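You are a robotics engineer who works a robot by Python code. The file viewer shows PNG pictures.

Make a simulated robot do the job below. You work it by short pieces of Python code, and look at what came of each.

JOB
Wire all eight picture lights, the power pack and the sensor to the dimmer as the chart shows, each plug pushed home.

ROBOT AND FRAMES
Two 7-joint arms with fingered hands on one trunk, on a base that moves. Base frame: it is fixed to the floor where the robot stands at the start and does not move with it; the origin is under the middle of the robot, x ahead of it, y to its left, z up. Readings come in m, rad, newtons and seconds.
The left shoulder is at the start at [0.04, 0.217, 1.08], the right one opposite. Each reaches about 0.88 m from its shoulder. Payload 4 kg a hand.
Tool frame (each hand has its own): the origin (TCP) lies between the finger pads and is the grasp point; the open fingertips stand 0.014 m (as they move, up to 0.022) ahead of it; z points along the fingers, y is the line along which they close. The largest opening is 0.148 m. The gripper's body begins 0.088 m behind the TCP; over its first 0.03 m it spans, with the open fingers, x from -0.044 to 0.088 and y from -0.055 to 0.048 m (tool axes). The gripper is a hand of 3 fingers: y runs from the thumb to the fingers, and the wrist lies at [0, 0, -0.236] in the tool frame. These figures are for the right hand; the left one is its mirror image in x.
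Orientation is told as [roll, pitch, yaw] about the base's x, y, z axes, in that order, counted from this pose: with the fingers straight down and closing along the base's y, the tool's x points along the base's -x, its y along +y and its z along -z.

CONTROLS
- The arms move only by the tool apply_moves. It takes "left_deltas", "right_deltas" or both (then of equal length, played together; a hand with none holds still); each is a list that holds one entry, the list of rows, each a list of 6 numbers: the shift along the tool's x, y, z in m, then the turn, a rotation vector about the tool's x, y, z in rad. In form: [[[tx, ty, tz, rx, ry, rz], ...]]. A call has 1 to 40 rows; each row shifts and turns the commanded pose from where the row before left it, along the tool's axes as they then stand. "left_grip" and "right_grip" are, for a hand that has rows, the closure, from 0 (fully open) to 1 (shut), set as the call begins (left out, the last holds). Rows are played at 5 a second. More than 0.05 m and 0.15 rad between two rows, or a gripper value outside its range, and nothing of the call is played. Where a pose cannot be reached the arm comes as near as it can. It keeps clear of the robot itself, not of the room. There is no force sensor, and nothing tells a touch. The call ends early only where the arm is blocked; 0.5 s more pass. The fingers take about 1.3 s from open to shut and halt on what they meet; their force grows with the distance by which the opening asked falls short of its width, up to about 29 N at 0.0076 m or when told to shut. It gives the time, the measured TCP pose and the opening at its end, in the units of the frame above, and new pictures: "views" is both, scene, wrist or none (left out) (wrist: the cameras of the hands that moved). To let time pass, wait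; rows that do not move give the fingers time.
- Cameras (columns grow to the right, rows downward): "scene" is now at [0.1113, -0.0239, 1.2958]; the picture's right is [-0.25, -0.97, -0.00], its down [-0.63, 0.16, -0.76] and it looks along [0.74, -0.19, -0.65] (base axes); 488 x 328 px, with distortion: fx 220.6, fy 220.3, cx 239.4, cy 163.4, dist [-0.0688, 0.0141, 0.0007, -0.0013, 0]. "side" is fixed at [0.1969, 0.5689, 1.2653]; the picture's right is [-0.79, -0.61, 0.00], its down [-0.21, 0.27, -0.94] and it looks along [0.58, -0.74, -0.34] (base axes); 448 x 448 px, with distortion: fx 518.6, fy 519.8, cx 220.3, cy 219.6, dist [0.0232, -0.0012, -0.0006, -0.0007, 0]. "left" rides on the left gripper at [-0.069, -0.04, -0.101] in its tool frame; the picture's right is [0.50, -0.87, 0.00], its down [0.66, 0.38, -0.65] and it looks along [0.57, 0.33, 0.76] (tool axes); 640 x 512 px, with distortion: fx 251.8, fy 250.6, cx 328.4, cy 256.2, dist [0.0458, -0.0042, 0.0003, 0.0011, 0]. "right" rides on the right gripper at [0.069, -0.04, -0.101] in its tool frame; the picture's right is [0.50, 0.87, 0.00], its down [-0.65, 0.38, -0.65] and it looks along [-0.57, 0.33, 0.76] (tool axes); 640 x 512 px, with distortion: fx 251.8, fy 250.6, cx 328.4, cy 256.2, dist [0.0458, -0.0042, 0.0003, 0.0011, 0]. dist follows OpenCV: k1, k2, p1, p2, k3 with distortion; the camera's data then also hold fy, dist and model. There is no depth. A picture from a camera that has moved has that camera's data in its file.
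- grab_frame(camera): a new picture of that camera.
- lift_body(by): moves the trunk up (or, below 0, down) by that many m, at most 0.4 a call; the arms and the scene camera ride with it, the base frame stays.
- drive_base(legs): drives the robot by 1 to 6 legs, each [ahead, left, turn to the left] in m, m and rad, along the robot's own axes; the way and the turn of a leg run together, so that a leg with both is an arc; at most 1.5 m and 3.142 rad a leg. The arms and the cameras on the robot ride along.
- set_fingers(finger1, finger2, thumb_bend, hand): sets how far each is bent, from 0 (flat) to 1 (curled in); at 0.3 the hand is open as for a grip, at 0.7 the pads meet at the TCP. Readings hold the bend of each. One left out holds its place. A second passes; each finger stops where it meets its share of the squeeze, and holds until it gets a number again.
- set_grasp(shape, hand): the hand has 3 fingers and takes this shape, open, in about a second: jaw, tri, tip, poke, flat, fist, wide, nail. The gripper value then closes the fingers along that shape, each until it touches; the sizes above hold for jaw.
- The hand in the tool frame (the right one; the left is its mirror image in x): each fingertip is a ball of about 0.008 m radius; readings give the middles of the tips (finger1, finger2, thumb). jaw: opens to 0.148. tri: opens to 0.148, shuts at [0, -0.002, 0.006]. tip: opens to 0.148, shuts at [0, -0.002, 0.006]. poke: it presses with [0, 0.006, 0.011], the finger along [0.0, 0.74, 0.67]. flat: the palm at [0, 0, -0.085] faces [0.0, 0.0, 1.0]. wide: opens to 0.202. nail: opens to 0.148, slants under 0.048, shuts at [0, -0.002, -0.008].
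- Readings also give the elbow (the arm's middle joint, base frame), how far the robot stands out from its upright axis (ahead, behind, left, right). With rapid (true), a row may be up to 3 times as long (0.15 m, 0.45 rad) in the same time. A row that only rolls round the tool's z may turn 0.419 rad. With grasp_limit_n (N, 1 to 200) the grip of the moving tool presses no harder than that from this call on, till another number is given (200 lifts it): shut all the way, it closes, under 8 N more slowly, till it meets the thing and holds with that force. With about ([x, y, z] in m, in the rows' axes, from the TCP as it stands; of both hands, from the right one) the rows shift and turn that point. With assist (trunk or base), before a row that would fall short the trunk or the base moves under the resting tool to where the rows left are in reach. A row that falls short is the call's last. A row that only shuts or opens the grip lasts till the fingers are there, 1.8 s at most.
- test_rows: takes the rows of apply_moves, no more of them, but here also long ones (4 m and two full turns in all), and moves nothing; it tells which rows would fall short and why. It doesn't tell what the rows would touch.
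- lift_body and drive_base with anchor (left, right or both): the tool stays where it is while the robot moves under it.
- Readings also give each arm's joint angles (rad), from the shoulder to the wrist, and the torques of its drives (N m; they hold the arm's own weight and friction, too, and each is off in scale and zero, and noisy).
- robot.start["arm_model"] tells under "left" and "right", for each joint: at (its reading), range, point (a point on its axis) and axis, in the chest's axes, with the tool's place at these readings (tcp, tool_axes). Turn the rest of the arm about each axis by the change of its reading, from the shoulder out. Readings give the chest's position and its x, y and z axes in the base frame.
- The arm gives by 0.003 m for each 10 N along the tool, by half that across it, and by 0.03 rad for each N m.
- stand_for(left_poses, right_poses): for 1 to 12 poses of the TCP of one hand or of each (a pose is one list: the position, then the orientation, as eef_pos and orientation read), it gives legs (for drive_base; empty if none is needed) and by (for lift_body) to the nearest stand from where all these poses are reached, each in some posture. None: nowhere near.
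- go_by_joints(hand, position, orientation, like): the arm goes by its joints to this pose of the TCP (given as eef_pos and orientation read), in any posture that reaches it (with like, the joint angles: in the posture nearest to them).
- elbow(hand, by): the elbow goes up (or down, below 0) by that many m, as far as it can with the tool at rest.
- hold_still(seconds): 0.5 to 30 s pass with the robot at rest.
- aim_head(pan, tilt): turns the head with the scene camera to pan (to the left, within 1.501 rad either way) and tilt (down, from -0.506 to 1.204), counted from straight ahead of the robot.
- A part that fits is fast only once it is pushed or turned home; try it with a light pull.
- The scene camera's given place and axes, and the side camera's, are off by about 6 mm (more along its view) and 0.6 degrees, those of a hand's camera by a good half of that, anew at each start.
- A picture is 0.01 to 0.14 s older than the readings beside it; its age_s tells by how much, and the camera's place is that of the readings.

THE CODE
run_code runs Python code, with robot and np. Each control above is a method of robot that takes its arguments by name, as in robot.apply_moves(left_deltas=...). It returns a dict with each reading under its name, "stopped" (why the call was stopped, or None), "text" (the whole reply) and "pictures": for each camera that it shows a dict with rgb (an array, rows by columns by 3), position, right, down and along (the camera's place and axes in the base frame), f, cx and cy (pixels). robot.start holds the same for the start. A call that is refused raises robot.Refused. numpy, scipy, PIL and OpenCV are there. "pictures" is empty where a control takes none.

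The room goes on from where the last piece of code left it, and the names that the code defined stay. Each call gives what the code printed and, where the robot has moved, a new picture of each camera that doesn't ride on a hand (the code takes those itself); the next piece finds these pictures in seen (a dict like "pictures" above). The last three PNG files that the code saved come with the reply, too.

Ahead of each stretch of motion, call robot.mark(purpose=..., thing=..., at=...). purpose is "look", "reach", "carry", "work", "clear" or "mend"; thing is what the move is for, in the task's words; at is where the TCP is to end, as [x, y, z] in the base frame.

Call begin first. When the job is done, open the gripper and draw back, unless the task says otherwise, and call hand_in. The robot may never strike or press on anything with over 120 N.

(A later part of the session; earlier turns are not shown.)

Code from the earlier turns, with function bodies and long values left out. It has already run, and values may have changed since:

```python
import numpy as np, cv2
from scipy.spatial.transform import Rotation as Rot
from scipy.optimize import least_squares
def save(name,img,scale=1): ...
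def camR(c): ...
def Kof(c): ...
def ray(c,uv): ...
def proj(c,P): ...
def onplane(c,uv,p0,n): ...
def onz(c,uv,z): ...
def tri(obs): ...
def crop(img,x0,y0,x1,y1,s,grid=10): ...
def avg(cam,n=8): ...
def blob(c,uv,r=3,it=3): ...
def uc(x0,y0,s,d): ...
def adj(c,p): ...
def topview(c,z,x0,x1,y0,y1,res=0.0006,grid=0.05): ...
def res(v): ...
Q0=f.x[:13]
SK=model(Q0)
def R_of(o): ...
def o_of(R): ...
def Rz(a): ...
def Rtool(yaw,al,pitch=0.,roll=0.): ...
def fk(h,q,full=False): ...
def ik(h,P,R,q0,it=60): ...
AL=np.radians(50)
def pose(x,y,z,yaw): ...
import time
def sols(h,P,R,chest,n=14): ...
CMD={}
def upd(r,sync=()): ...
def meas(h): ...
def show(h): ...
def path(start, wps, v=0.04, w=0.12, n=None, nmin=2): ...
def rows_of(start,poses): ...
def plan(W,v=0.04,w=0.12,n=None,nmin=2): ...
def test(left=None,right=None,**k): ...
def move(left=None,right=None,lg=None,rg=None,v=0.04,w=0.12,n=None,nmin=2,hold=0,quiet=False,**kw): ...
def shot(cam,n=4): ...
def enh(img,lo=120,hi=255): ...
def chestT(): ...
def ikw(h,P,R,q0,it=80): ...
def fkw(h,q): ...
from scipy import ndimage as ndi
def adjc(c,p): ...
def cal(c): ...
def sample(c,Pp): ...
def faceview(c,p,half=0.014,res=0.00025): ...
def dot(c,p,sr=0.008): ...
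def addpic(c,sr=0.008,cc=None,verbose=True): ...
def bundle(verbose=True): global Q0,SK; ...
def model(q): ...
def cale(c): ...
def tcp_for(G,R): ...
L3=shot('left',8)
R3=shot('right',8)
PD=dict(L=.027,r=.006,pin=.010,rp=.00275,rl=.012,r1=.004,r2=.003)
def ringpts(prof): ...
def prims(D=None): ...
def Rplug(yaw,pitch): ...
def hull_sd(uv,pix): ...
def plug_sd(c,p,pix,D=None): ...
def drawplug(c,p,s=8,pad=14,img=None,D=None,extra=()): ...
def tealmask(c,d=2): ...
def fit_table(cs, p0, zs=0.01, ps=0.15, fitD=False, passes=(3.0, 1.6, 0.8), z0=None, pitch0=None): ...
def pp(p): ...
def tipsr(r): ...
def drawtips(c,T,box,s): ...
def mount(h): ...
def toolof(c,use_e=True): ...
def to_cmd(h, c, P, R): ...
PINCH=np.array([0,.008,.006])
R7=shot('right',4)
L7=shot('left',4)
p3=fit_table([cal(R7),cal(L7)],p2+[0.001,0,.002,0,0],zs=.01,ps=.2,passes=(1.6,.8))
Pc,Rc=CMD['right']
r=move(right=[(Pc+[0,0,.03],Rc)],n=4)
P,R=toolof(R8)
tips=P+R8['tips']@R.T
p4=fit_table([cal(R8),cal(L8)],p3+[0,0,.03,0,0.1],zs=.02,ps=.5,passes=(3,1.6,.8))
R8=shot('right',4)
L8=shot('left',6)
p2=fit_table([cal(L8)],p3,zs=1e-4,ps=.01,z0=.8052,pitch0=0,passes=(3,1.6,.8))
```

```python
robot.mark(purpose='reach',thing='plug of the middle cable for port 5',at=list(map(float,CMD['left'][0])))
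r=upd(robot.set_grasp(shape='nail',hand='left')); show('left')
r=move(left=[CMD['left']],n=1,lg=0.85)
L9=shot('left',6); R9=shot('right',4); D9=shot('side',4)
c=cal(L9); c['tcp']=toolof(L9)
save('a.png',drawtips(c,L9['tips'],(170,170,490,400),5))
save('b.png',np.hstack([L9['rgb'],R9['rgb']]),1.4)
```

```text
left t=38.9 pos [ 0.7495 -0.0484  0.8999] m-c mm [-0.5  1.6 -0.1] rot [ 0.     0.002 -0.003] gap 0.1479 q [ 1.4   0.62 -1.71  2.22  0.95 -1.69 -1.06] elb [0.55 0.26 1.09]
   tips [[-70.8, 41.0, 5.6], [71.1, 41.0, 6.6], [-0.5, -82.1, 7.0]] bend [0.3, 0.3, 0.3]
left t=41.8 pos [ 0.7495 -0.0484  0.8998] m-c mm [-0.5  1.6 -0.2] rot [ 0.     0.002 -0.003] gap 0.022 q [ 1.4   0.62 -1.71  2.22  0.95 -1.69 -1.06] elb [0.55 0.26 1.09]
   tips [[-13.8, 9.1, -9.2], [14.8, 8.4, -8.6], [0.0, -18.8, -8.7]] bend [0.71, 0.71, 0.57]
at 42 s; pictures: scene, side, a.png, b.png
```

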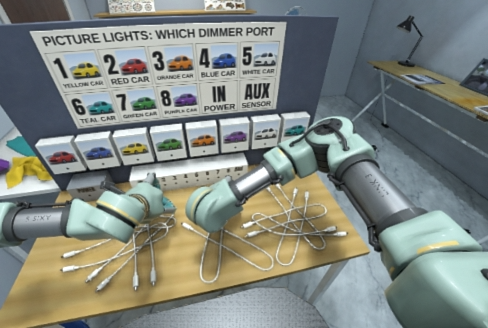

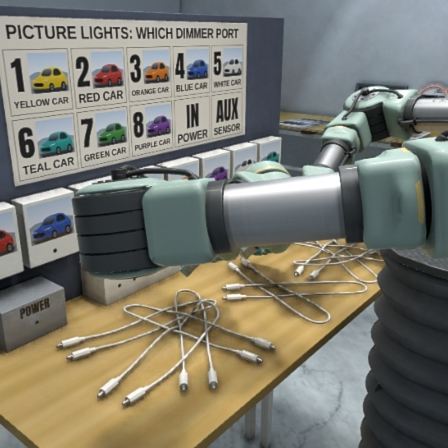

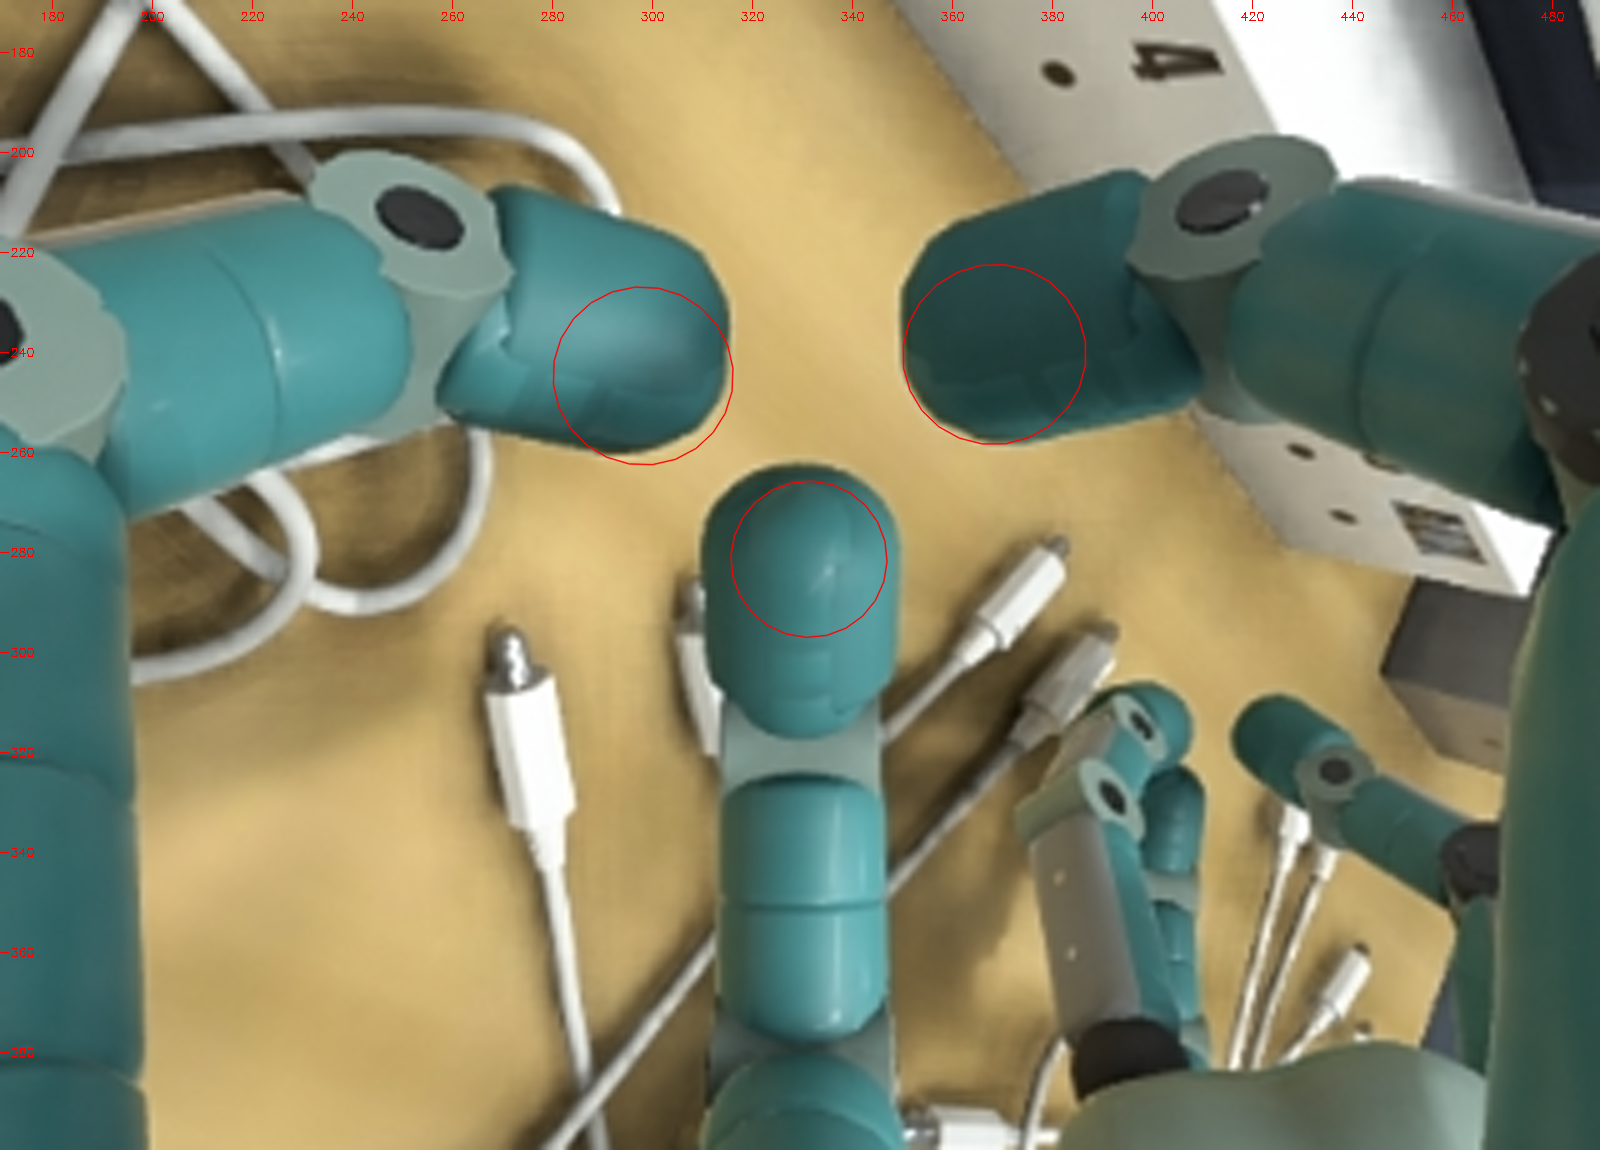

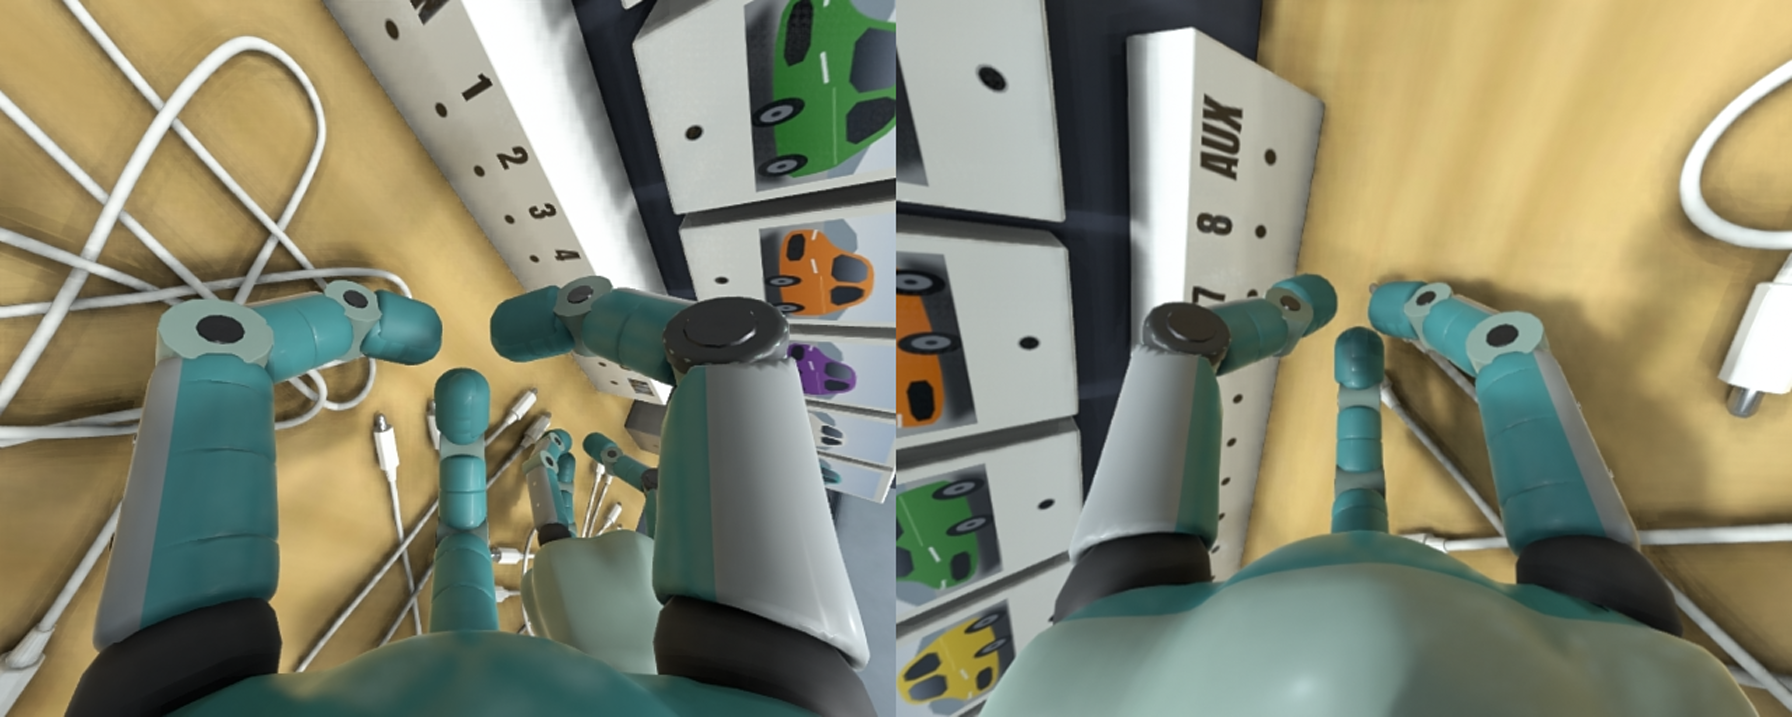

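```python
p2=fit_table([cal(L9)],p2,zs=1e-4,ps=.01,z0=.8052,pitch0=0,passes=(1.6,.8)); print(pp(p2))
p2[:2]+=[-.0008,.0008]
yaw=np.radians(-25.5); X=Rz(yaw)[:,0]; Rg=Rtool(yaw,AL)
G=p2[:3]-.0195*X; G[2]=.8069-.0005
Pt=G-Rg@[0,.0077,.006]
Pc,Rc=to_cmd('right',R9,Pt,Rg); print(Pc,CMD['right'][0])
robot.mark(purpose='mend',thing='plug of the middle cable: grip anew',at=list(map(float,Pc)))
r=move(right=[(Pc+[0,0,.014],Rc),(Pc,Rc)],v=.01,rg=.895,grasp_limit_n=20)
R6=shot('right',4); L6=shot('left',4)
p2=fit_table([cal(R6)],p2,zs=1e-4,ps=.01,z0=.8052,pitch0=0,passes=(2.5,1.6,.8)); print(pp(p2))
P,R=toolof(R6); tips=P+R6['tips']@R.T; print(tips, Rz(p2[3]).T@(p2[:3]-(P+R@PINCH)))
save('a.png',np.hstack([drawplug(cal(R6),p2,pad=40,extra=tips),drawplug(cal(L6),p2,pad=25,extra=tips)]),1.4)
```

```text
front [ 0.7857 -0.2588  0.8052] yaw -27.1 pitch -0.1
[ 0.7677 -0.2508  0.8178] [ 0.7613 -0.2504  0.8472]
right t=43.2 pos [ 0.7678 -0.2523  0.8179] m-c mm [ 0.1 -1.5  0.1] rot [ 0.002 -0.008  0.002] gap 0.0142 q [ 1.46  0.25 -2.03  1.85  1.29 -2.07 -0.19] elb [ 0.6  -0.43  1.09]
   tips [[13.3, 7.3, 5.9], [-14.5, 6.7, 6.2], [0.3, -15.5, 5.6]] bend [0.66, 0.66, 0.66]
front [ 0.7844 -0.2583  0.8052] yaw -23.4 pitch -0.0
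[[ 0.761  -0.2635  0.8085]
 [ 0.7735 -0.2387  0.8087]
 [ 0.7795 -0.2579  0.8262]] [ 0.0194  0.0008 -0.0027]
at 43 s; pictures: scene, side, a.png
```

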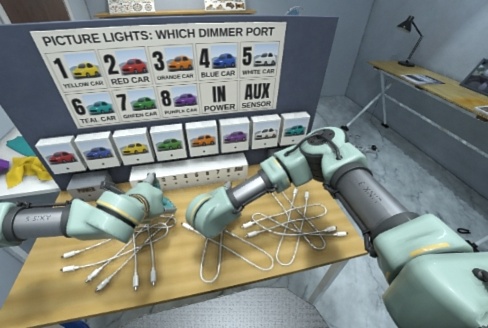

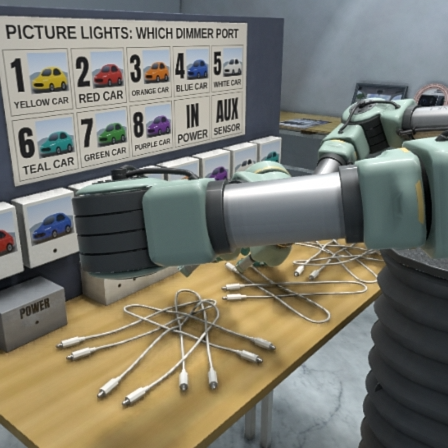

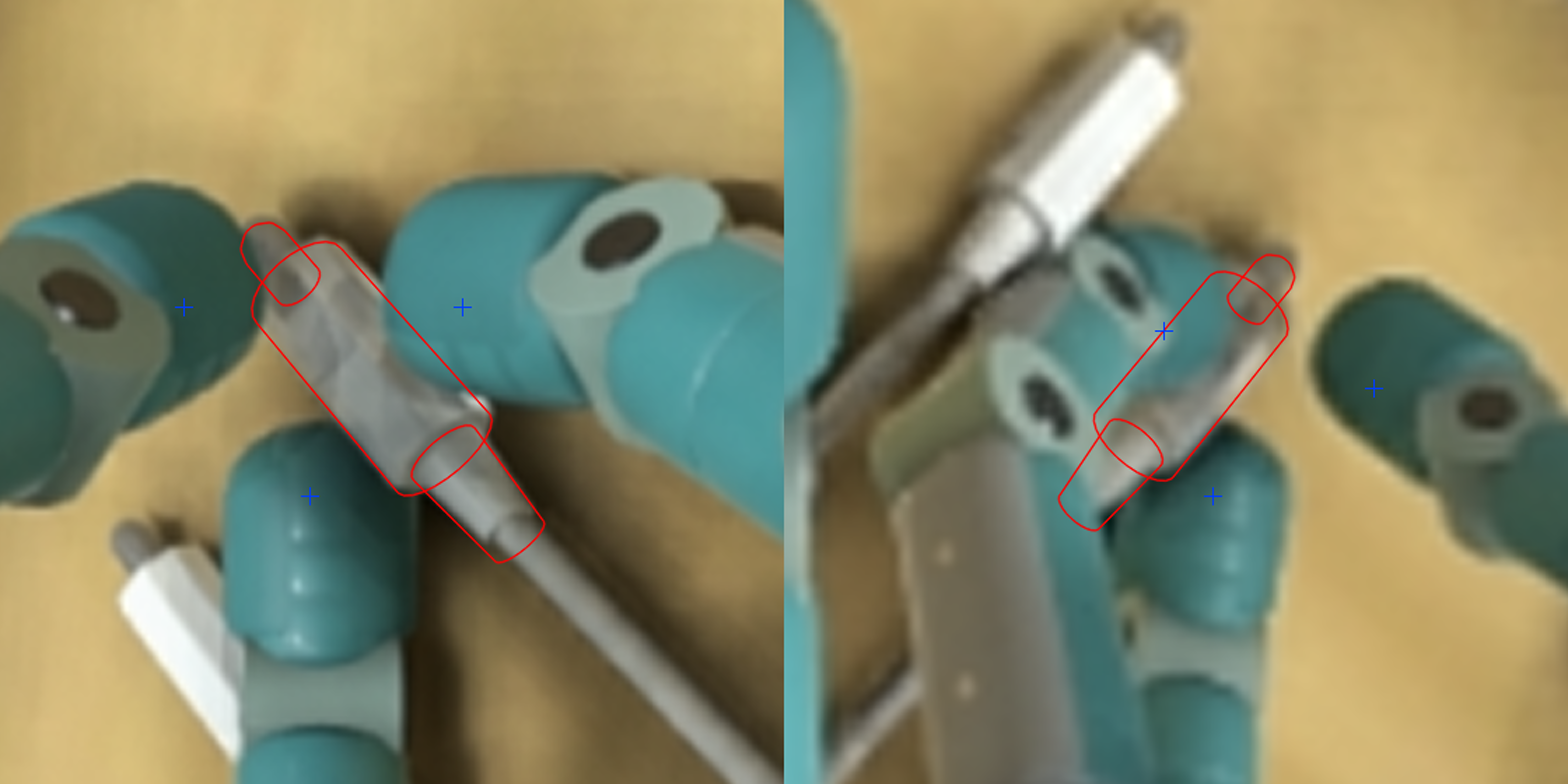

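```python
Pc,Rc=CMD['right']
r=move(right=[(Pc+[0,0,-.0008],Rc)],n=1)
r=upd(robot.set_fingers(finger1=.72,finger2=.72,hand='right')); show('right')
R7=shot('right',4); L7=shot('left',4)
P,R=toolof(R7); tips=P+R7['tips']@R.T; print(tips)
p3=fit_table([cal(R7),cal(L7)],p2+[0.001,0,.002,0,0],zs=.01,ps=.2,passes=(1.6,.8)); print(pp(p3))
save('a.png',np.hstack([drawplug(cal(R7),p2,pad=40,extra=tips),drawplug(cal(L7),p2,pad=25,extra=tips)]),1.4)
```

```text
right t=43.7 pos [ 0.7677 -0.2523  0.8177] m-c mm [ 0.  -1.5  0.7] rot [ 0.002 -0.008  0.002] gap 0.0142 q [ 1.46  0.25 -2.03  1.85  1.29 -2.07 -0.19] elb [ 0.6  -0.43  1.09]
   tips [[13.2, 6.5, 5.8], [-13.8, 8.0, 6.4], [0.3, -15.5, 5.6]] bend [0.66, 0.66, 0.66]
right t=44.6 pos [ 0.7675 -0.2533  0.8168] m-c mm [-0.2 -2.5 -0.2] rot [ 0.002 -0.008  0.002] gap 0.0089 q [ 1.46  0.25 -2.03  1.85  1.29 -2.07 -0.19] elb [ 0.6  -0.43  1.09]
   tips [[11.9, 4.4, 6.4], [-12.2, 4.8, 6.6], [0.3, -15.5, 5.6]] bend [0.67, 0.67, 0.66]
[[ 0.7642 -0.2634  0.8094]
 [ 0.7745 -0.2416  0.8089]
 [ 0.7801 -0.2581  0.8252]]
front [ 0.7867 -0.2599  0.8045] yaw -23.9 pitch -1.8
at 45 s; pictures: scene, side, a.png
```

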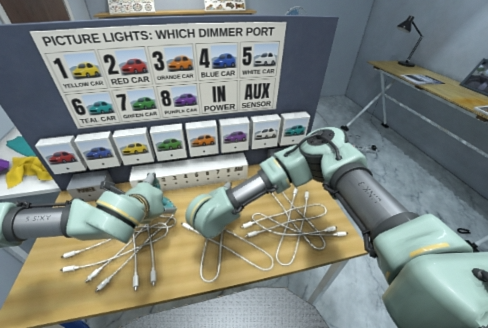

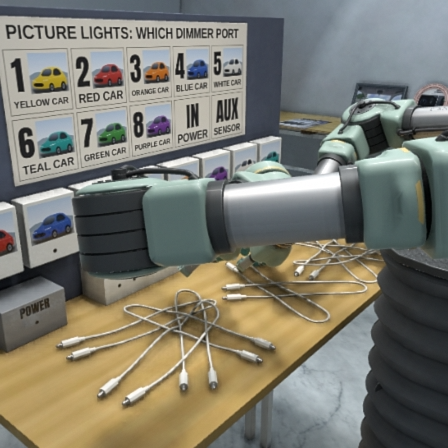

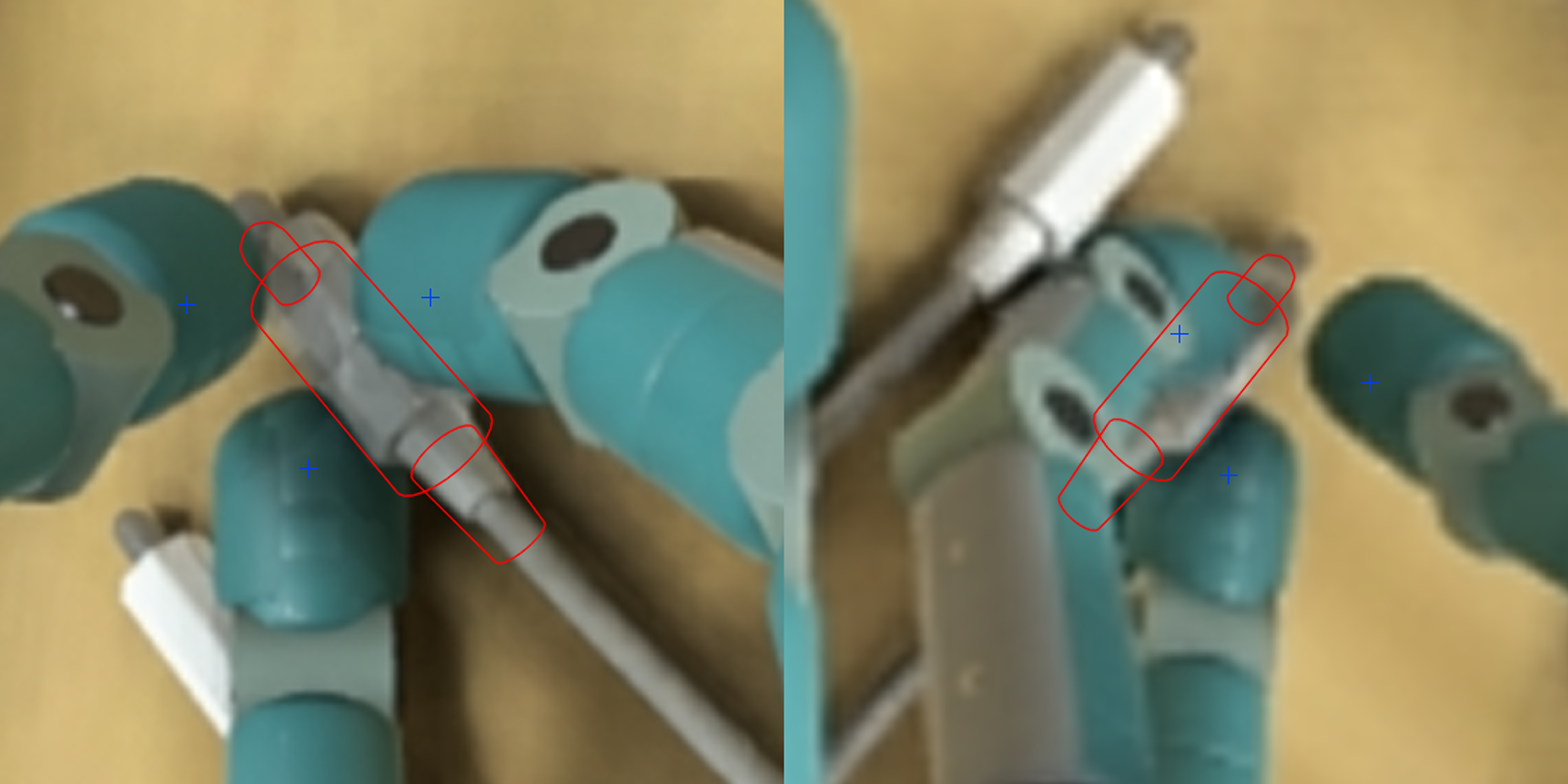

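```python
Pc,Rc=CMD['right']
robot.mark(purpose='carry',thing='plug to the white car light',at=list(map(float,Pc+[0,0,.03])))
r=move(right=[(Pc+[0,0,.03],Rc)],n=4)
R8=shot('right',4); L8=shot('left',4)
P,R=toolof(R8); tips=P+R8['tips']@R.T; print(tips)
p4=p3+[0,0,.03,0,0.]
save('a.png',np.hstack([drawplug(cal(R8),p4,pad=40,extra=tips),drawplug(cal(L8),p4,pad=25,extra=tips)]),1.4)
```

```text
right t=45.8 pos [ 0.7677 -0.2527  0.8465] m-c mm [ 0.  -1.9 -0.5] rot [ 0.002 -0.008  0.002] gap 0.0088 q [ 1.52  0.26 -2.01  1.9   1.36 -2.1  -0.18] elb [ 0.6  -0.43  1.12]
   tips [[11.9, 4.4, 6.4], [-12.2, 4.8, 6.6], [0.3, -15.5, 5.6]] bend [0.67, 0.67, 0.66]
[[ 0.763  -0.2633  0.8379]
 [ 0.7733 -0.2416  0.8374]
 [ 0.7789 -0.2581  0.8537]]
at 46 s; pictures: scene, side, a.png
```

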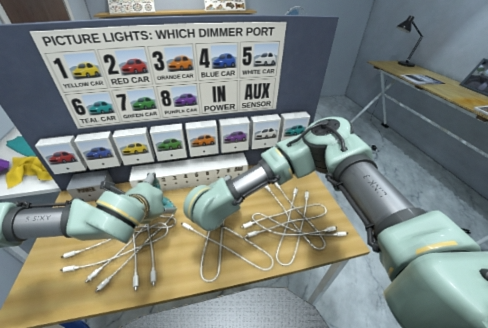

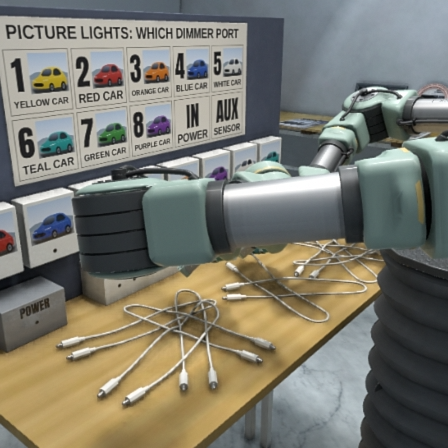

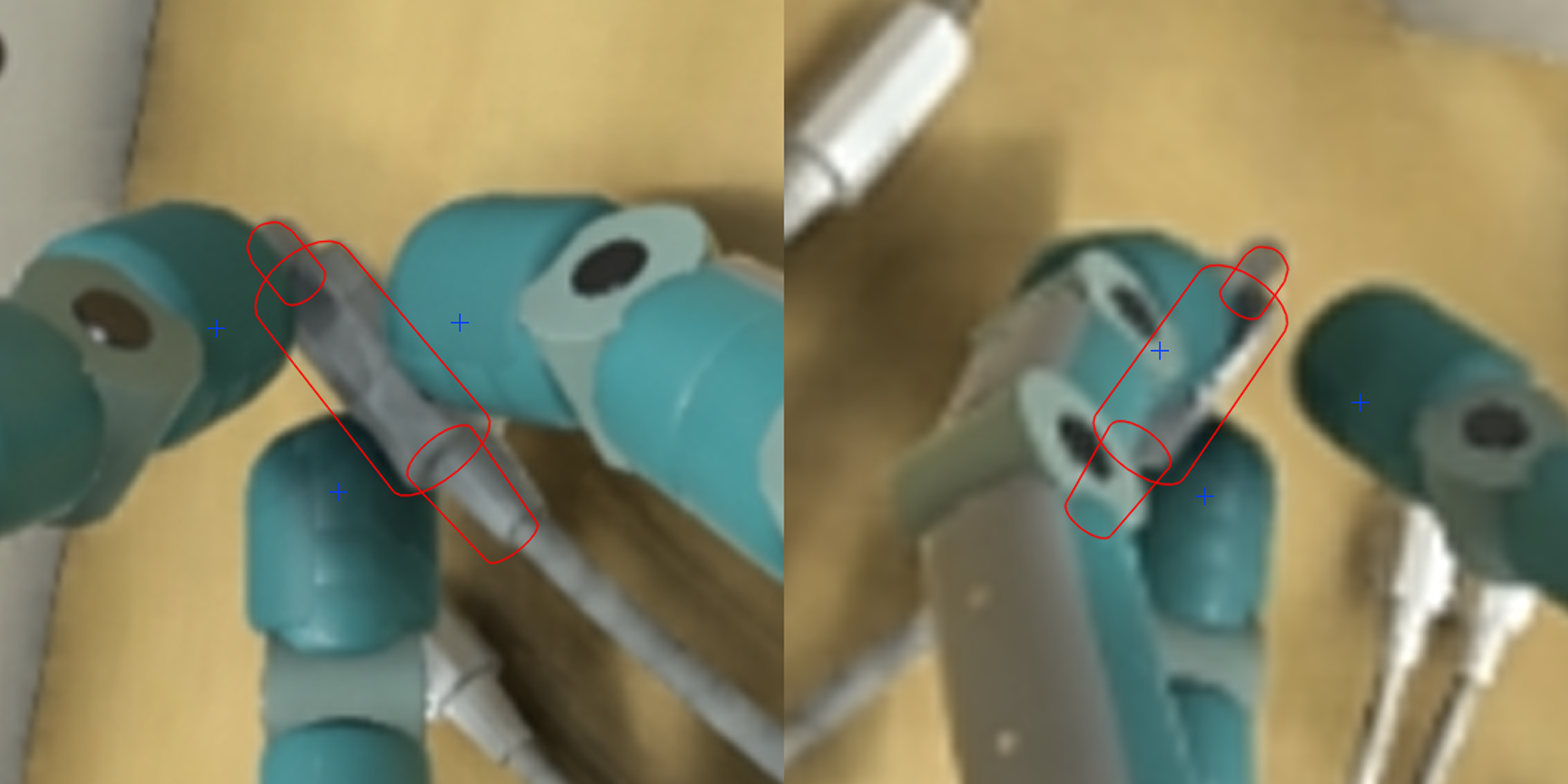

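```python
lib10=r'''
def outline(c,p,D=None,step=1.0):
    R=Rplug(p[3],p[4]); PR=prims(D); U=[proj(c,p[:3]+q@R.T) for q in PR]; out=[]
    behind=(c['position']-p[:3])@R[:,0]<0
    for i,(q,u) in enumerate(zip(PR,U)):
        hv=cv2.convexHull(u.astype(np.float32),returnPoints=False)[:,0]; ctr=u[hv].mean(0)
        for a,b in zip(hv,np.roll(hv,-1)):
            e=u[b]-u[a]; l=np.linalg.norm(e)
            if l<1e-3: continue
            n=np.array([e[1],-e[0]])/l
            if n@(u[a]-ctr)<0: n=-n
            m=max(1,int(round(l/step)))
            for t in (np.arange(m)+.5)/m:
                Q=q[a]+(q[b]-q[a])*t
                if i==1 and (Q[0]<-(D or PD)['L']-(D or PD)['rl']+2e-4 or Q[0]>-(D or PD)['L']-5e-4): continue
                if i==2 and Q[0]<5e-4: continue
                out.append(np.r_[Q,u[a]+e*t,n,i,l/m/step])
    o=np.array(out); keep=np.ones(len(o),bool)
    for i in range(3):
        ins=hull_sd(U[i],o[:,3:5])<.7
        for j in range(3):
            if j!=i: keep&=~(ins&(o[:,7]==j))
    return o[keep]
def fingermask(c):
    a=c['rgb'].astype(float); m=(a[...,1]-a[...,0]>9)&(a[...,2]-a[...,0]>0)&(a[...,1]>a[...,2]-6)
    return ndi.binary_dilation(ndi.binary_opening(m),iterations=2)
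def edge_obs(c,p,rng_,D=None):
    if 'fm' not in c: c['fm']=fingermask(c); c['fl']=c['rgb'].astype(np.float32)
    o=outline(c,p,D); H,W=c['fm'].shape
    o=o[(o[:,3]>5)&(o[:,3]<W-6)&(o[:,4]>5)&(o[:,4]<H-6)]
    if len(o): o=o[~c['fm'][np.round(o[:,4]).astype(int),np.round(o[:,3]).astype(int)]]
    if not len(o): return o,np.zeros((0,2)),np.zeros(0)
    s=np.arange(-rng_-.75,rng_+.76,.25); tg=np.c_[-o[:,6],o[:,5]]; pr=0
    for k in(-.8,0,.8):
        X=(o[:,None,3:5]+k*tg[:,None]+s[None,:,None]*o[:,None,5:7]).astype(np.float32)
        pr=pr+cv2.remap(c['fl'],X[...,0],X[...,1],cv2.INTER_CUBIC)/3
    d=(pr[:,4:]-pr[:,:-4]); sm=s[2:-2]
    g=np.sqrt((d.mean(2))**2*.5+(d[...,0]-d[...,2])**2*1.5)
    X=o[:,None,3:5]+sm[None,:,None]*o[:,None,5:7]; bad=c['fm'][np.clip(np.round(X[...,1]).astype(int),0,H-1),np.clip(np.round(X[...,0]).astype(int),0,W-1)]
    loc=np.zeros_like(g,bool); loc[:,1:-1]=(g[:,1:-1]>=g[:,:-2])&(g[:,1:-1]>g[:,2:])
    sc=np.where(loc&~bad,np.minimum(g,40)*np.exp(-.5*(sm/(rng_*.8))**2),0); j=np.clip(sc.argmax(1),1,len(sm)-2); I=np.arange(len(o))
    a,b,c_=g[I,j-1],g[I,j],g[I,j+1]; off=sm[j]+.25*np.clip(.5*(a-c_)/(a-2*b+c_-1e-9),-.5,.5)
    w=np.clip((b-4)/12,0,1)*(sc.max(1)>0)*np.sqrt(o[:,8])*np.where(o[:,7]==2,1.5,1.)
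    k=w>0; return o[k],o[k,3:5]+off[k,None]*o[k,5:7],w[k]
def fit_edge(cs,p0,prior=None,rngs=(3,2.5,2,1.5,1.2,1.2),D=None,info=True):
    p=np.array(p0,float); pi=p.copy()
    if prior is None: prior=lambda v:(v-pi)/[.004,.004,.004,.15,.15]
    for rg in rngs:
        obs=[(c,)+edge_obs(c,p,rg,D) for c in cs]
        def res(v):
            R=Rplug(v[3],v[4]); r=[((proj(c,v[:3]+o[:,:3]@R.T)-u)*o[:,5:7]).sum(1)*w/(.35*rg) for c,o,u,w in obs if len(o)]
            r=np.concatenate(r+[np.zeros(1)]); r=np.sign(r)*np.sqrt(np.log1p(r*r))
            return np.r_[r*.6,prior(v)]
        f=least_squares(res,p,x_scale=[1e-3]*3+[.05]*2,max_nfev=15); p=f.x
    if info:
        sd=np.sqrt(np.diag(np.linalg.inv(f.jac.T@f.jac))); print('   edges',[len(o[1]) for o in obs],'sd mm',np.round(sd[:3]*1e3,2),'deg',np.round(np.degrees(sd[3:]),1))
    return p
def pinch_of(c):
    P,R=toolof(c); return P+R@(c['tips'][:2].mean(0)),R
def held_prior(c,p0,sa=.12):
    G,R=pinch_of(c)
    def pr(v):
        X=Rplug(v[3],v[4])[:,0]; d=v[:3]-G; a=d@X; e=d-a*X; up=np.cross(R[:,0],X)
        return np.array([e@R[:,0]/.0005,(e@up+.0025)/.0015,(a-.02)/.003,(v[3]-p0[3])/sa,(v[4]-p0[4])/sa])
    return pr
def rel(c,p):
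    G,R=pinch_of(c); X=Rplug(p[3],p[4])[:,0]; d=p[:3]-G; a=d@X; e=d-a*X; Xt=R.T@X
    return 'ahead %.1f side %.1f up %.1f | alpha %.1f yaw-in-hand %.1f'%(a*1e3,e@R[:,0]*1e3,e@np.cross(R[:,0],X)*1e3,np.degrees(np.arctan2(Xt[2],-Xt[1])),np.degrees(np.arcsin(Xt[0])))
'''
open('lib.py','a').write(lib10); exec(lib10)
for nm,cs in(('table R4+L4',None),):
    q=fit_edge([cal(R6)],p2); print(pp(q),rel(R6,q))
q=fit_edge([cal(R7)],p3,held_prior(R7,p3)); print(pp(q),rel(R7,q))
q=fit_edge([cal(R8)],p4,held_prior(R8,p4)); print(pp(q),rel(R8,q))
p4=fit_edge([cal(R8),cal(L8)],p4,held_prior(R8,p4)); print(pp(p4),rel(R8,p4))
save('a.png',np.hstack([drawplug(cal(R8),q,pad=10),drawplug(cal(R8),p4,pad=10),drawplug(cal(L8),p4,pad=10)]))
```

```text
   edges [85] sd mm [0.73 0.24 0.82] deg [1.  1.7]
front [ 0.785  -0.2588  0.8051] yaw -24.9 pitch 2.4 ahead 19.2 side -0.5 up -4.4 | alpha 48.0 yaw-in-hand -0.7
   edges [71] sd mm [0.75 0.16 0.71] deg [1.1 1.7]
front [ 0.7871 -0.2609  0.8055] yaw -25.2 pitch 1.0 ahead 19.6 side 0.0 up -4.0 | alpha 49.5 yaw-in-hand -0.4
   edges [47] sd mm [0.77 0.17 0.81] deg [1.1 1.6]
front [ 0.7845 -0.2606  0.836 ] yaw -27.4 pitch -1.0 ahead 18.2 side -0.3 up -1.3 | alpha 51.4 yaw-in-hand 1.8
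   edges [38, 24] sd mm [0.28 0.13 0.26] deg [1.  1.4]
front [ 0.7874 -0.2603  0.8338] yaw -23.5 pitch -6.0 ahead 21.0 side -0.5 up -1.7 | alpha 56.4 yaw-in-hand -2.1
at 46 s; pictures: a.png
```

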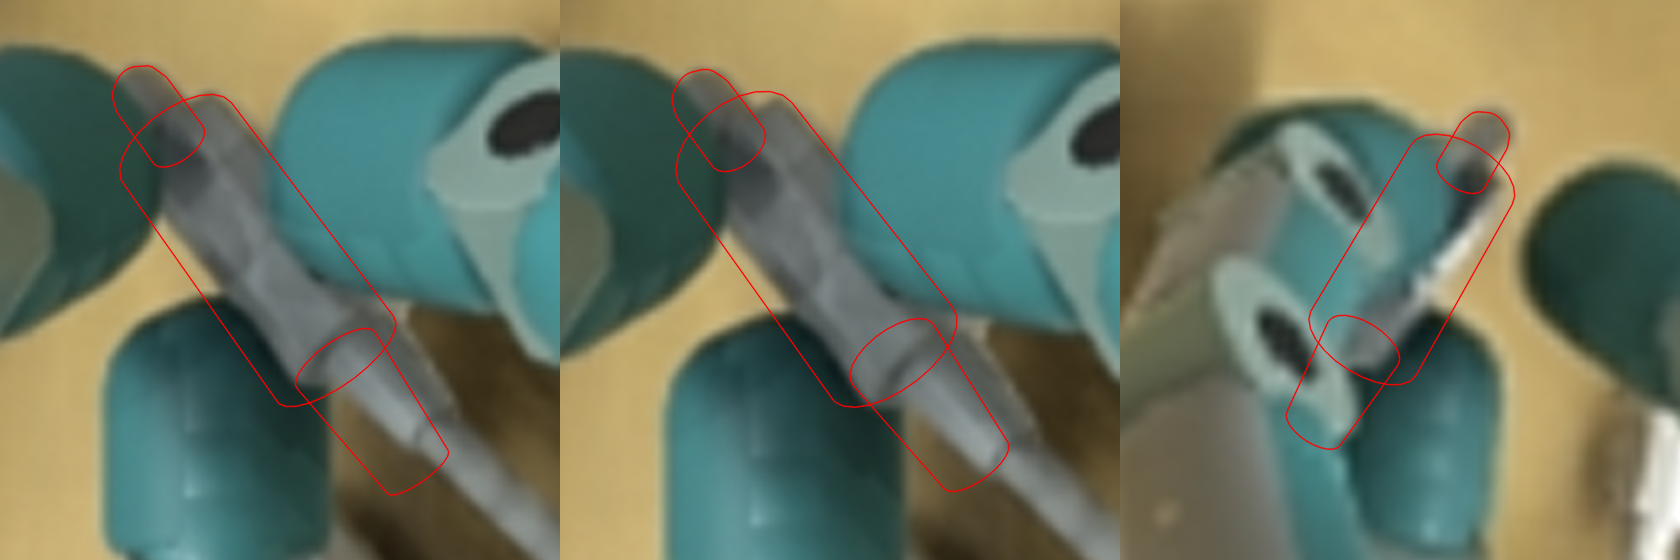

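```python
lib11=r'''
def prep(c):
    if 'gx' in c: return
    c['fm']=fingermask(c); a=c['fl']=c['rgb'].astype(np.float32)
    F=np.stack([a.mean(2)*.7,(a[...,0]-a[...,2])*1.2],-1); c['gx']={}
    for s in(1.6,.8):
        c['gx'][s]=np.concatenate([ndi.gaussian_filter(F,(s,s,0),order=(0,1,0)),ndi.gaussian_filter(F,(s,s,0),order=(1,0,0))],-1).astype(np.float32)*(s+.4)
    c['wood']=np.clip(((a[...,0]-a[...,2])/(a[...,0]+8)-.22)/.12,0,1).astype(np.float32)
    c['vis']=ndi.gaussian_filter((~c['fm']).astype(np.float32),.6)
def Rplugs(V):
    cy,sy,cp,sp=np.cos(V[:,3]),np.sin(V[:,3]),np.cos(V[:,4]),np.sin(V[:,4]); z=0*cy
    return np.stack([np.stack([cy*cp,-sy,-cy*sp],1),np.stack([sy*cp,cy,-sy*sp],1),np.stack([sp,z,cp],1)],1)
def score(c,V,o,s):
    R=Rplugs(V); ins=o[:,:3].copy(); ins[:,1:]*=np.where(o[:,7:8]==0,.78,.55); ins[:,0]-=np.where(o[:,7]==2,.0012,0)
    ins[:,0]=np.where(o[:,7]==0,np.clip(ins[:,0],-PD['L']+.0015,-.0015),ins[:,0])
    def px(Q): return proj(c,(V[:,None,:3]+np.einsum('nij,mj->nmi',R,Q)).reshape(-1,3)).reshape(len(V),-1,2).astype(np.float32)
    u=px(o[:,:3]); ui=px(ins); rm=lambda im,u:cv2.remap(im,u[...,0],u[...,1],cv2.INTER_LINEAR)
    G=rm(c['gx'][s],u); g=np.hypot(G[...,0]*o[:,5]+G[...,2]*o[:,6],G[...,1]*o[:,5]+G[...,3]*o[:,6]); t=np.hypot(G[...,2]*o[:,5]-G[...,0]*o[:,6],G[...,3]*o[:,5]-G[...,1]*o[:,6])
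    e=np.clip(g-t,0,None); e=e/(e+10); vis=rm(c['vis'],u)
    w=o[:,8]*np.where(o[:,7]==2,1.6,1)
    return ((e*vis+.25*(1-vis)-.9*rm(c['wood'],ui))*w).sum(1)
def search(cs,p0,sig,prior=None,n=1200,seed=0):
    rg=np.random.default_rng(seed); p0=np.array(p0,float); sig=np.array(sig,float)
    for c in cs: prep(c)
    # sample about the body middle
    mid=lambda V,s:np.c_[V[:,:3]+s*.014*Rplugs(V)[:,:,0],V[:,3:]]
    mu=mid(p0[None],-1)[0]; C=np.diag(sig**2); best=p0
    for it in range(9):
        s=1.6 if it<5 else .8; os_=[outline(c,best,step=1.5) for c in cs]
        M=rg.multivariate_normal(mu,C,n); V=mid(M,1); sc=sum(score(c,V,o,s) for c,o in zip(cs,os_))
        if prior is not None: sc=sc-.35*np.array([np.sum(prior(v)**2) for v in V])
        el=np.argsort(-sc)[:n//16]; mu=M[el].mean(0); C=np.cov(M[el].T)*1.3+np.diag((sig*.015)**2); best=mid(mu[None],1)[0]
    return best
def fit_held(c,others,p0,sig=(.002,.002,.002,.08,.15),sa=.2):
    pr=held_prior(c,p0,sa); cs=[cale(x) for x in [c]+list(others)]
    q=search(cs,p0,sig,pr); q=fit_edge(cs,q,pr,rngs=(1.5,1.2,1.2)); print(pp(q),'|',rel(c,q)); return q,cs
'''
open('lib.py','a').write(lib11); exec(lib11)
PD.update(rl=.011)
t=time.time()
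q,cs=fit_held(R8,[],p3+[0,0,.03,0,0]); p4,cs=fit_held(R8,[L8],p3+[0,0,.03,0,0]); print(time.time()-t)
save('a.png',np.hstack([drawplug(cs[0],q,pad=10),drawplug(cs[0],p4,pad=10),drawplug(cs[1],p4,pad=10)]))
```

```text
edges [66] sd mm [0.57 0.16 0.6 ] deg [1.  1.7]
front [ 0.7861 -0.2605  0.8338] yaw -24.0 pitch 2.1 | ahead 19.5 side 0.0 up -4.6 | alpha 48.3 yaw-in-hand -1.6
   edges [64, 23] sd mm [0.25 0.11 0.21] deg [0.8 1.4]
front [ 0.7873 -0.2604  0.833 ] yaw -22.4 pitch -0.3 | ahead 20.7 side 0.0 up -4.5 | alpha 50.8 yaw-in-hand -3.1
7.444862604141235
at 46 s; pictures: a.png
```

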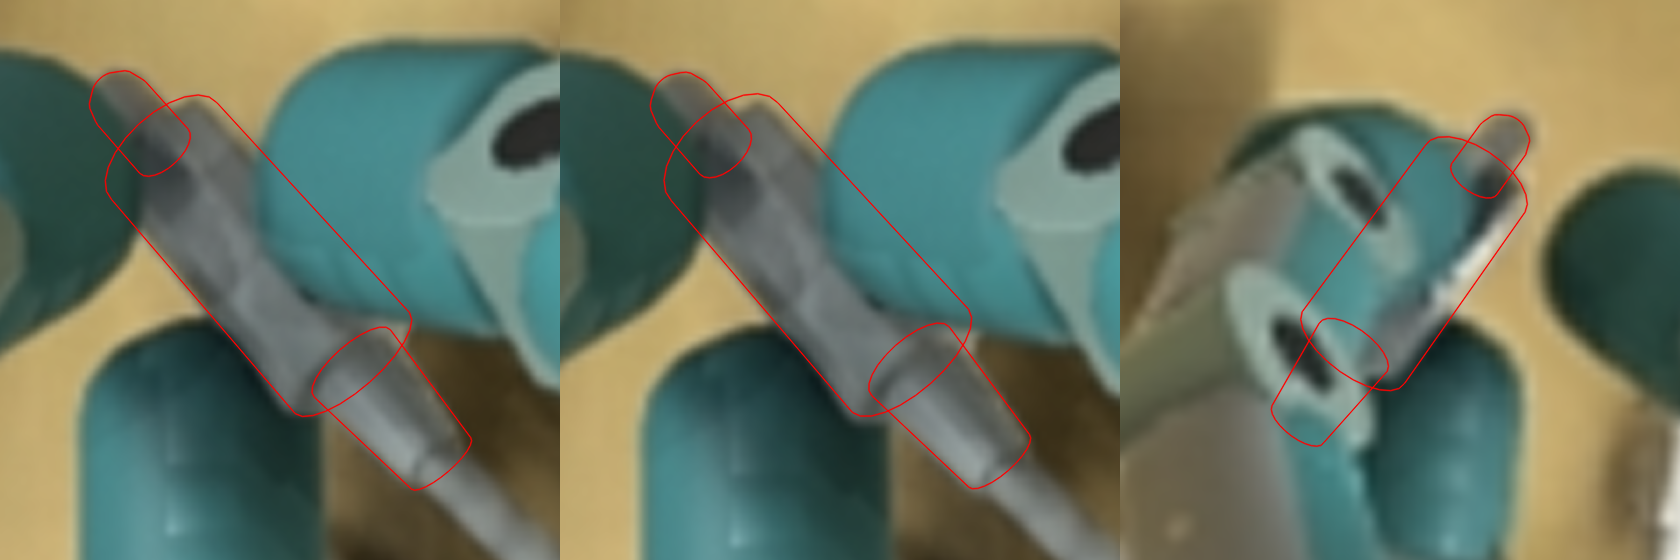

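```python
lib12=r'''
HELD={}
def set_held(h,c,p):
    P,R=toolof(c); HELD[h]=(R.T@(p[:3]-P),R.T@Rplug(p[3],p[4])[:,0])
def held_now(c):
    P,R=toolof(c); t,x=HELD[c['cam']]; X=R@x
    return np.r_[P+R@t,np.arctan2(X[1],X[0]),np.arcsin(X[2])]
def tool_for(h,front,yaw,pitch=0.,roll=0.):
    t,x=HELD[h]; e2=np.array([-1.,0,0]); e2=e2-x*(x@e2); e2/=np.linalg.norm(e2); Ft=np.stack([x,e2,np.cross(x,e2)],1)
    R=Rplug(yaw,pitch)@Rot.from_euler('x',roll).as_matrix()@Ft.T
    return np.array(front)-R@t,R
def nrm(): return Rz(Q0[3])[:,0]
def at_socket(h,k,d,roll=0.,off=(0,0,0)): return tool_for(h,SK[k]-d*nrm()+off,Q0[3],0,roll)
def sock_err(p,k,S=None):
    S=SK[k] if S is None else S; B=Rz(Q0[3]); X=Rplug(p[3],p[4])[:,0]; f=B.T@(p[:3]-S); t=B.T@(p[:3]+X*PD['pin']-S)
    print('   front vs %s: depth %.1f side %.1f up %.1f | tip side %.1f up %.1f | yaw %.1f pitch %.1f'%(k,*(f*1e3),*(t[1:]*1e3),np.degrees(p[3]-Q0[3]),np.degrees(p[4]))); return f
'''
open('lib.py','a').write(lib12); exec(lib12)
set_held('right',R8,p4); print(HELD)
Pt,Rt=at_socket('right','white',.024)
Pc,Rc=CMD['right']
W=[(Pc+[0.005,-.03,.06],Rc@Rot.from_rotvec(Rot.from_matrix(Rc.T@Rt).as_rotvec()*.3).as_matrix()),(Pt-.03*nrm()+[0,.015,0],Rt),(Pt,Rt)]
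test(right=W)
robot.mark(purpose='carry',thing='plug to the white car light',at=list(map(float,Pt)))
r=move(right=W,v=.022)
R10=shot('right',4); L10=shot('left',4)
save('a.png',np.hstack([L10['rgb'],R10['rgb']]),1.3)
```

```text
{'right': (array([-0.0013, -0.005 ,  0.0254]), array([-0.0548, -0.6314,  0.7735]))}
8 rows: every row is in reach
right fingertips at the last pose, as now bent (base frame): [[0.846, -0.42, 0.924], [0.848, -0.396, 0.924], [0.859, -0.409, 0.941]]
right t=49.6 pos [ 0.8434 -0.4074  0.9328] m-c mm [-1.2 -0.5  0.3] rot [ 0.002 -0.003  0.002] gap 0.0089 q [ 1.66  0.84 -1.9   1.93  0.94 -1.27 -1.25] elb [ 0.51 -0.62  1.16]
   tips [[11.8, 6.6, 7.1], [-12.2, 4.8, 6.6], [0.3, -15.5, 5.6]] bend [0.67, 0.67, 0.66]
at 50 s; pictures: scene, side, a.png
```

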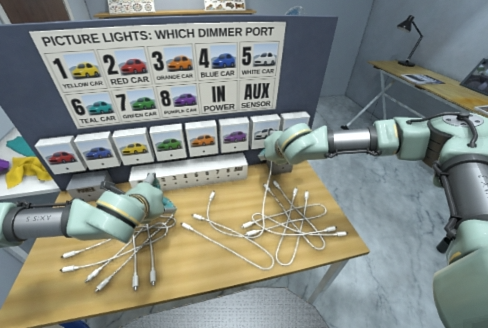

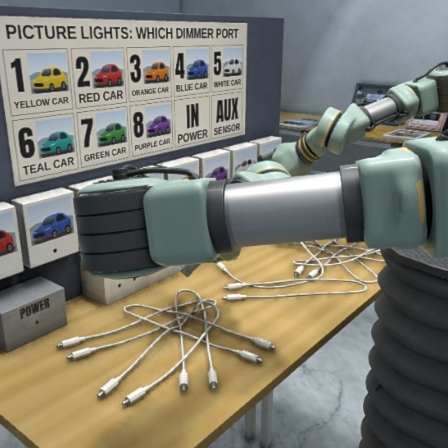

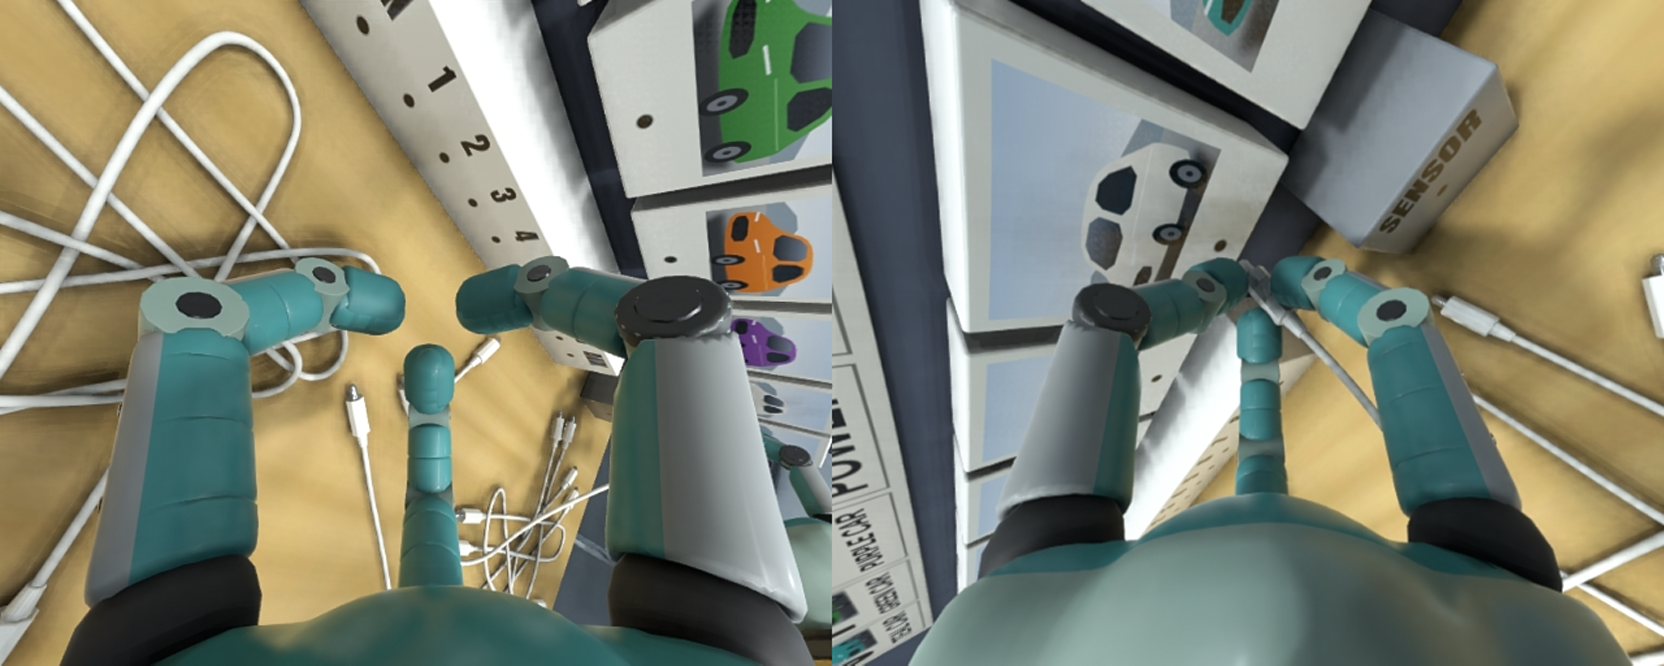

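```python
lib13=r'''
def local_cam(c,k):
    # camera shifted so that socket k falls where it is seen
    cc=cal(c); u=dot(cc,SK[k],.005)
    return cc,u
def view_held(cs,p,k=None,name='a.png',pad=16):
    ex=[] if k is None else [SK[k]]
    save(name,np.hstack([drawplug(c,p,pad=pad,extra=ex) for c in cs]))
'''
open('lib.py','a').write(lib13); exec(lib13)
o=addpic(R10,.005); addpic(L10,.005); bundle(); Q0[4:6]=.036,.105
p0=held_now(R10); sock_err(p0,'white')
p5,cs=fit_held(R10,[],p0); sock_err(p5,'white')
save('a.png',np.hstack([drawplug(cs[0],p0,pad=22,extra=[SK['white']]),drawplug(cs[0],p5,pad=22,extra=[SK['white']])]))
S10=shot('scene',4); save('b.png',crop(S10['rgb'],170,150,360,290,5,20))
```

```text
right ['p6', 'purple', 'white', 'SENSOR']
left ['IN', 'p1', 'p2', 'p3', 'p4', 'p8', 'AUX', 'green', 'orange']
   scene 19 rms px 0.33 max 1.24 [ 0.   0.  -0.2  0.3  0.2 -0.8]
   side 19 rms px 0.05 max 0.12 [-0.  0. -0. -0. -0. -0.]
   right 14 rms px 0.07 max 0.17 [-0.  -0.3 -0.   2.2  0.   0.9]
   scene 15 rms px 0.09 max 0.19 [-0.   0.   0.1 -0.1  0.2  0.1]
   right 17 rms px 0.04 max 0.11 [ 0.1  0.3  0.2 -1.6 -0.9 -0.2]
   left 14 rms px 0.05 max 0.15 [ 0.1 -0.3  0.1  0.8  1.4 -0.3]
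   right 16 rms px 0.04 max 0.13 [ 0.   0.  -0.4 -1.4 -0.3 -1.3]
   left 12 rms px 0.04 max 0.09 [-0.2  0.2 -0.3 -1.1 -1.   0.2]
   right 9 rms px 0.08 max 0.20 [-0.4  0.8  0.7  0.1 -0.3  0. ]
   right 4 rms px 0.06 max 0.13 [ 0.2 -0.6 -0.7  0.1  0.4  0.4]
   left 9 rms px 0.05 max 0.08 [ 0.   0.1  0.4 -0.4 -0.8  0. ]
Q [ 0.8615 -0.1444  0.8285 -0.0245  0.0249  0.1132  0.0359 -0.      0.0921 -0.0002  0.3298 -0.0001 -0.3301] 
 sd [0.0009 0.0009 0.0014 0.0018]
left [-1.4  0.6  4.  -2.5 -1.7 -0.2] sd [1.1 1.2 1.1 2.  1.7 2.1]
right [-0.5  3.3 -4.4 -2.3 -4.  -0.6] sd [0.7 0.8 1.6 1.5 1.4 1.8]
scene [  0.5   5.9  -5.5   3.5   5.1 -11.7] sd [2.3 3.  1.6 3.7 3.  2. ]
side [-0.1  4.1 -6.6 -1.2 -5.3 -7.8] sd [2.4 2.5 1.5 2.  2.1 2.3]
   front vs white: depth -23.7 side -0.5 up -2.2 | tip side -0.4 up -2.2 | yaw 0.0 pitch 0.2
   edges [68] sd mm [0.81 0.44 0.83] deg [1.4 2.3]
front [ 0.8675 -0.4084  0.9184] yaw -3.2 pitch 1.9 | ahead 21.3 side 0.3 up -4.1 | alpha 49.1 yaw-in-hand -1.3
   front vs white: depth -23.4 side -1.3 up -2.2 | tip side -1.6 up -1.9 | yaw -1.8 pitch 1.9
at 50 s; pictures: a.png, b.png
```

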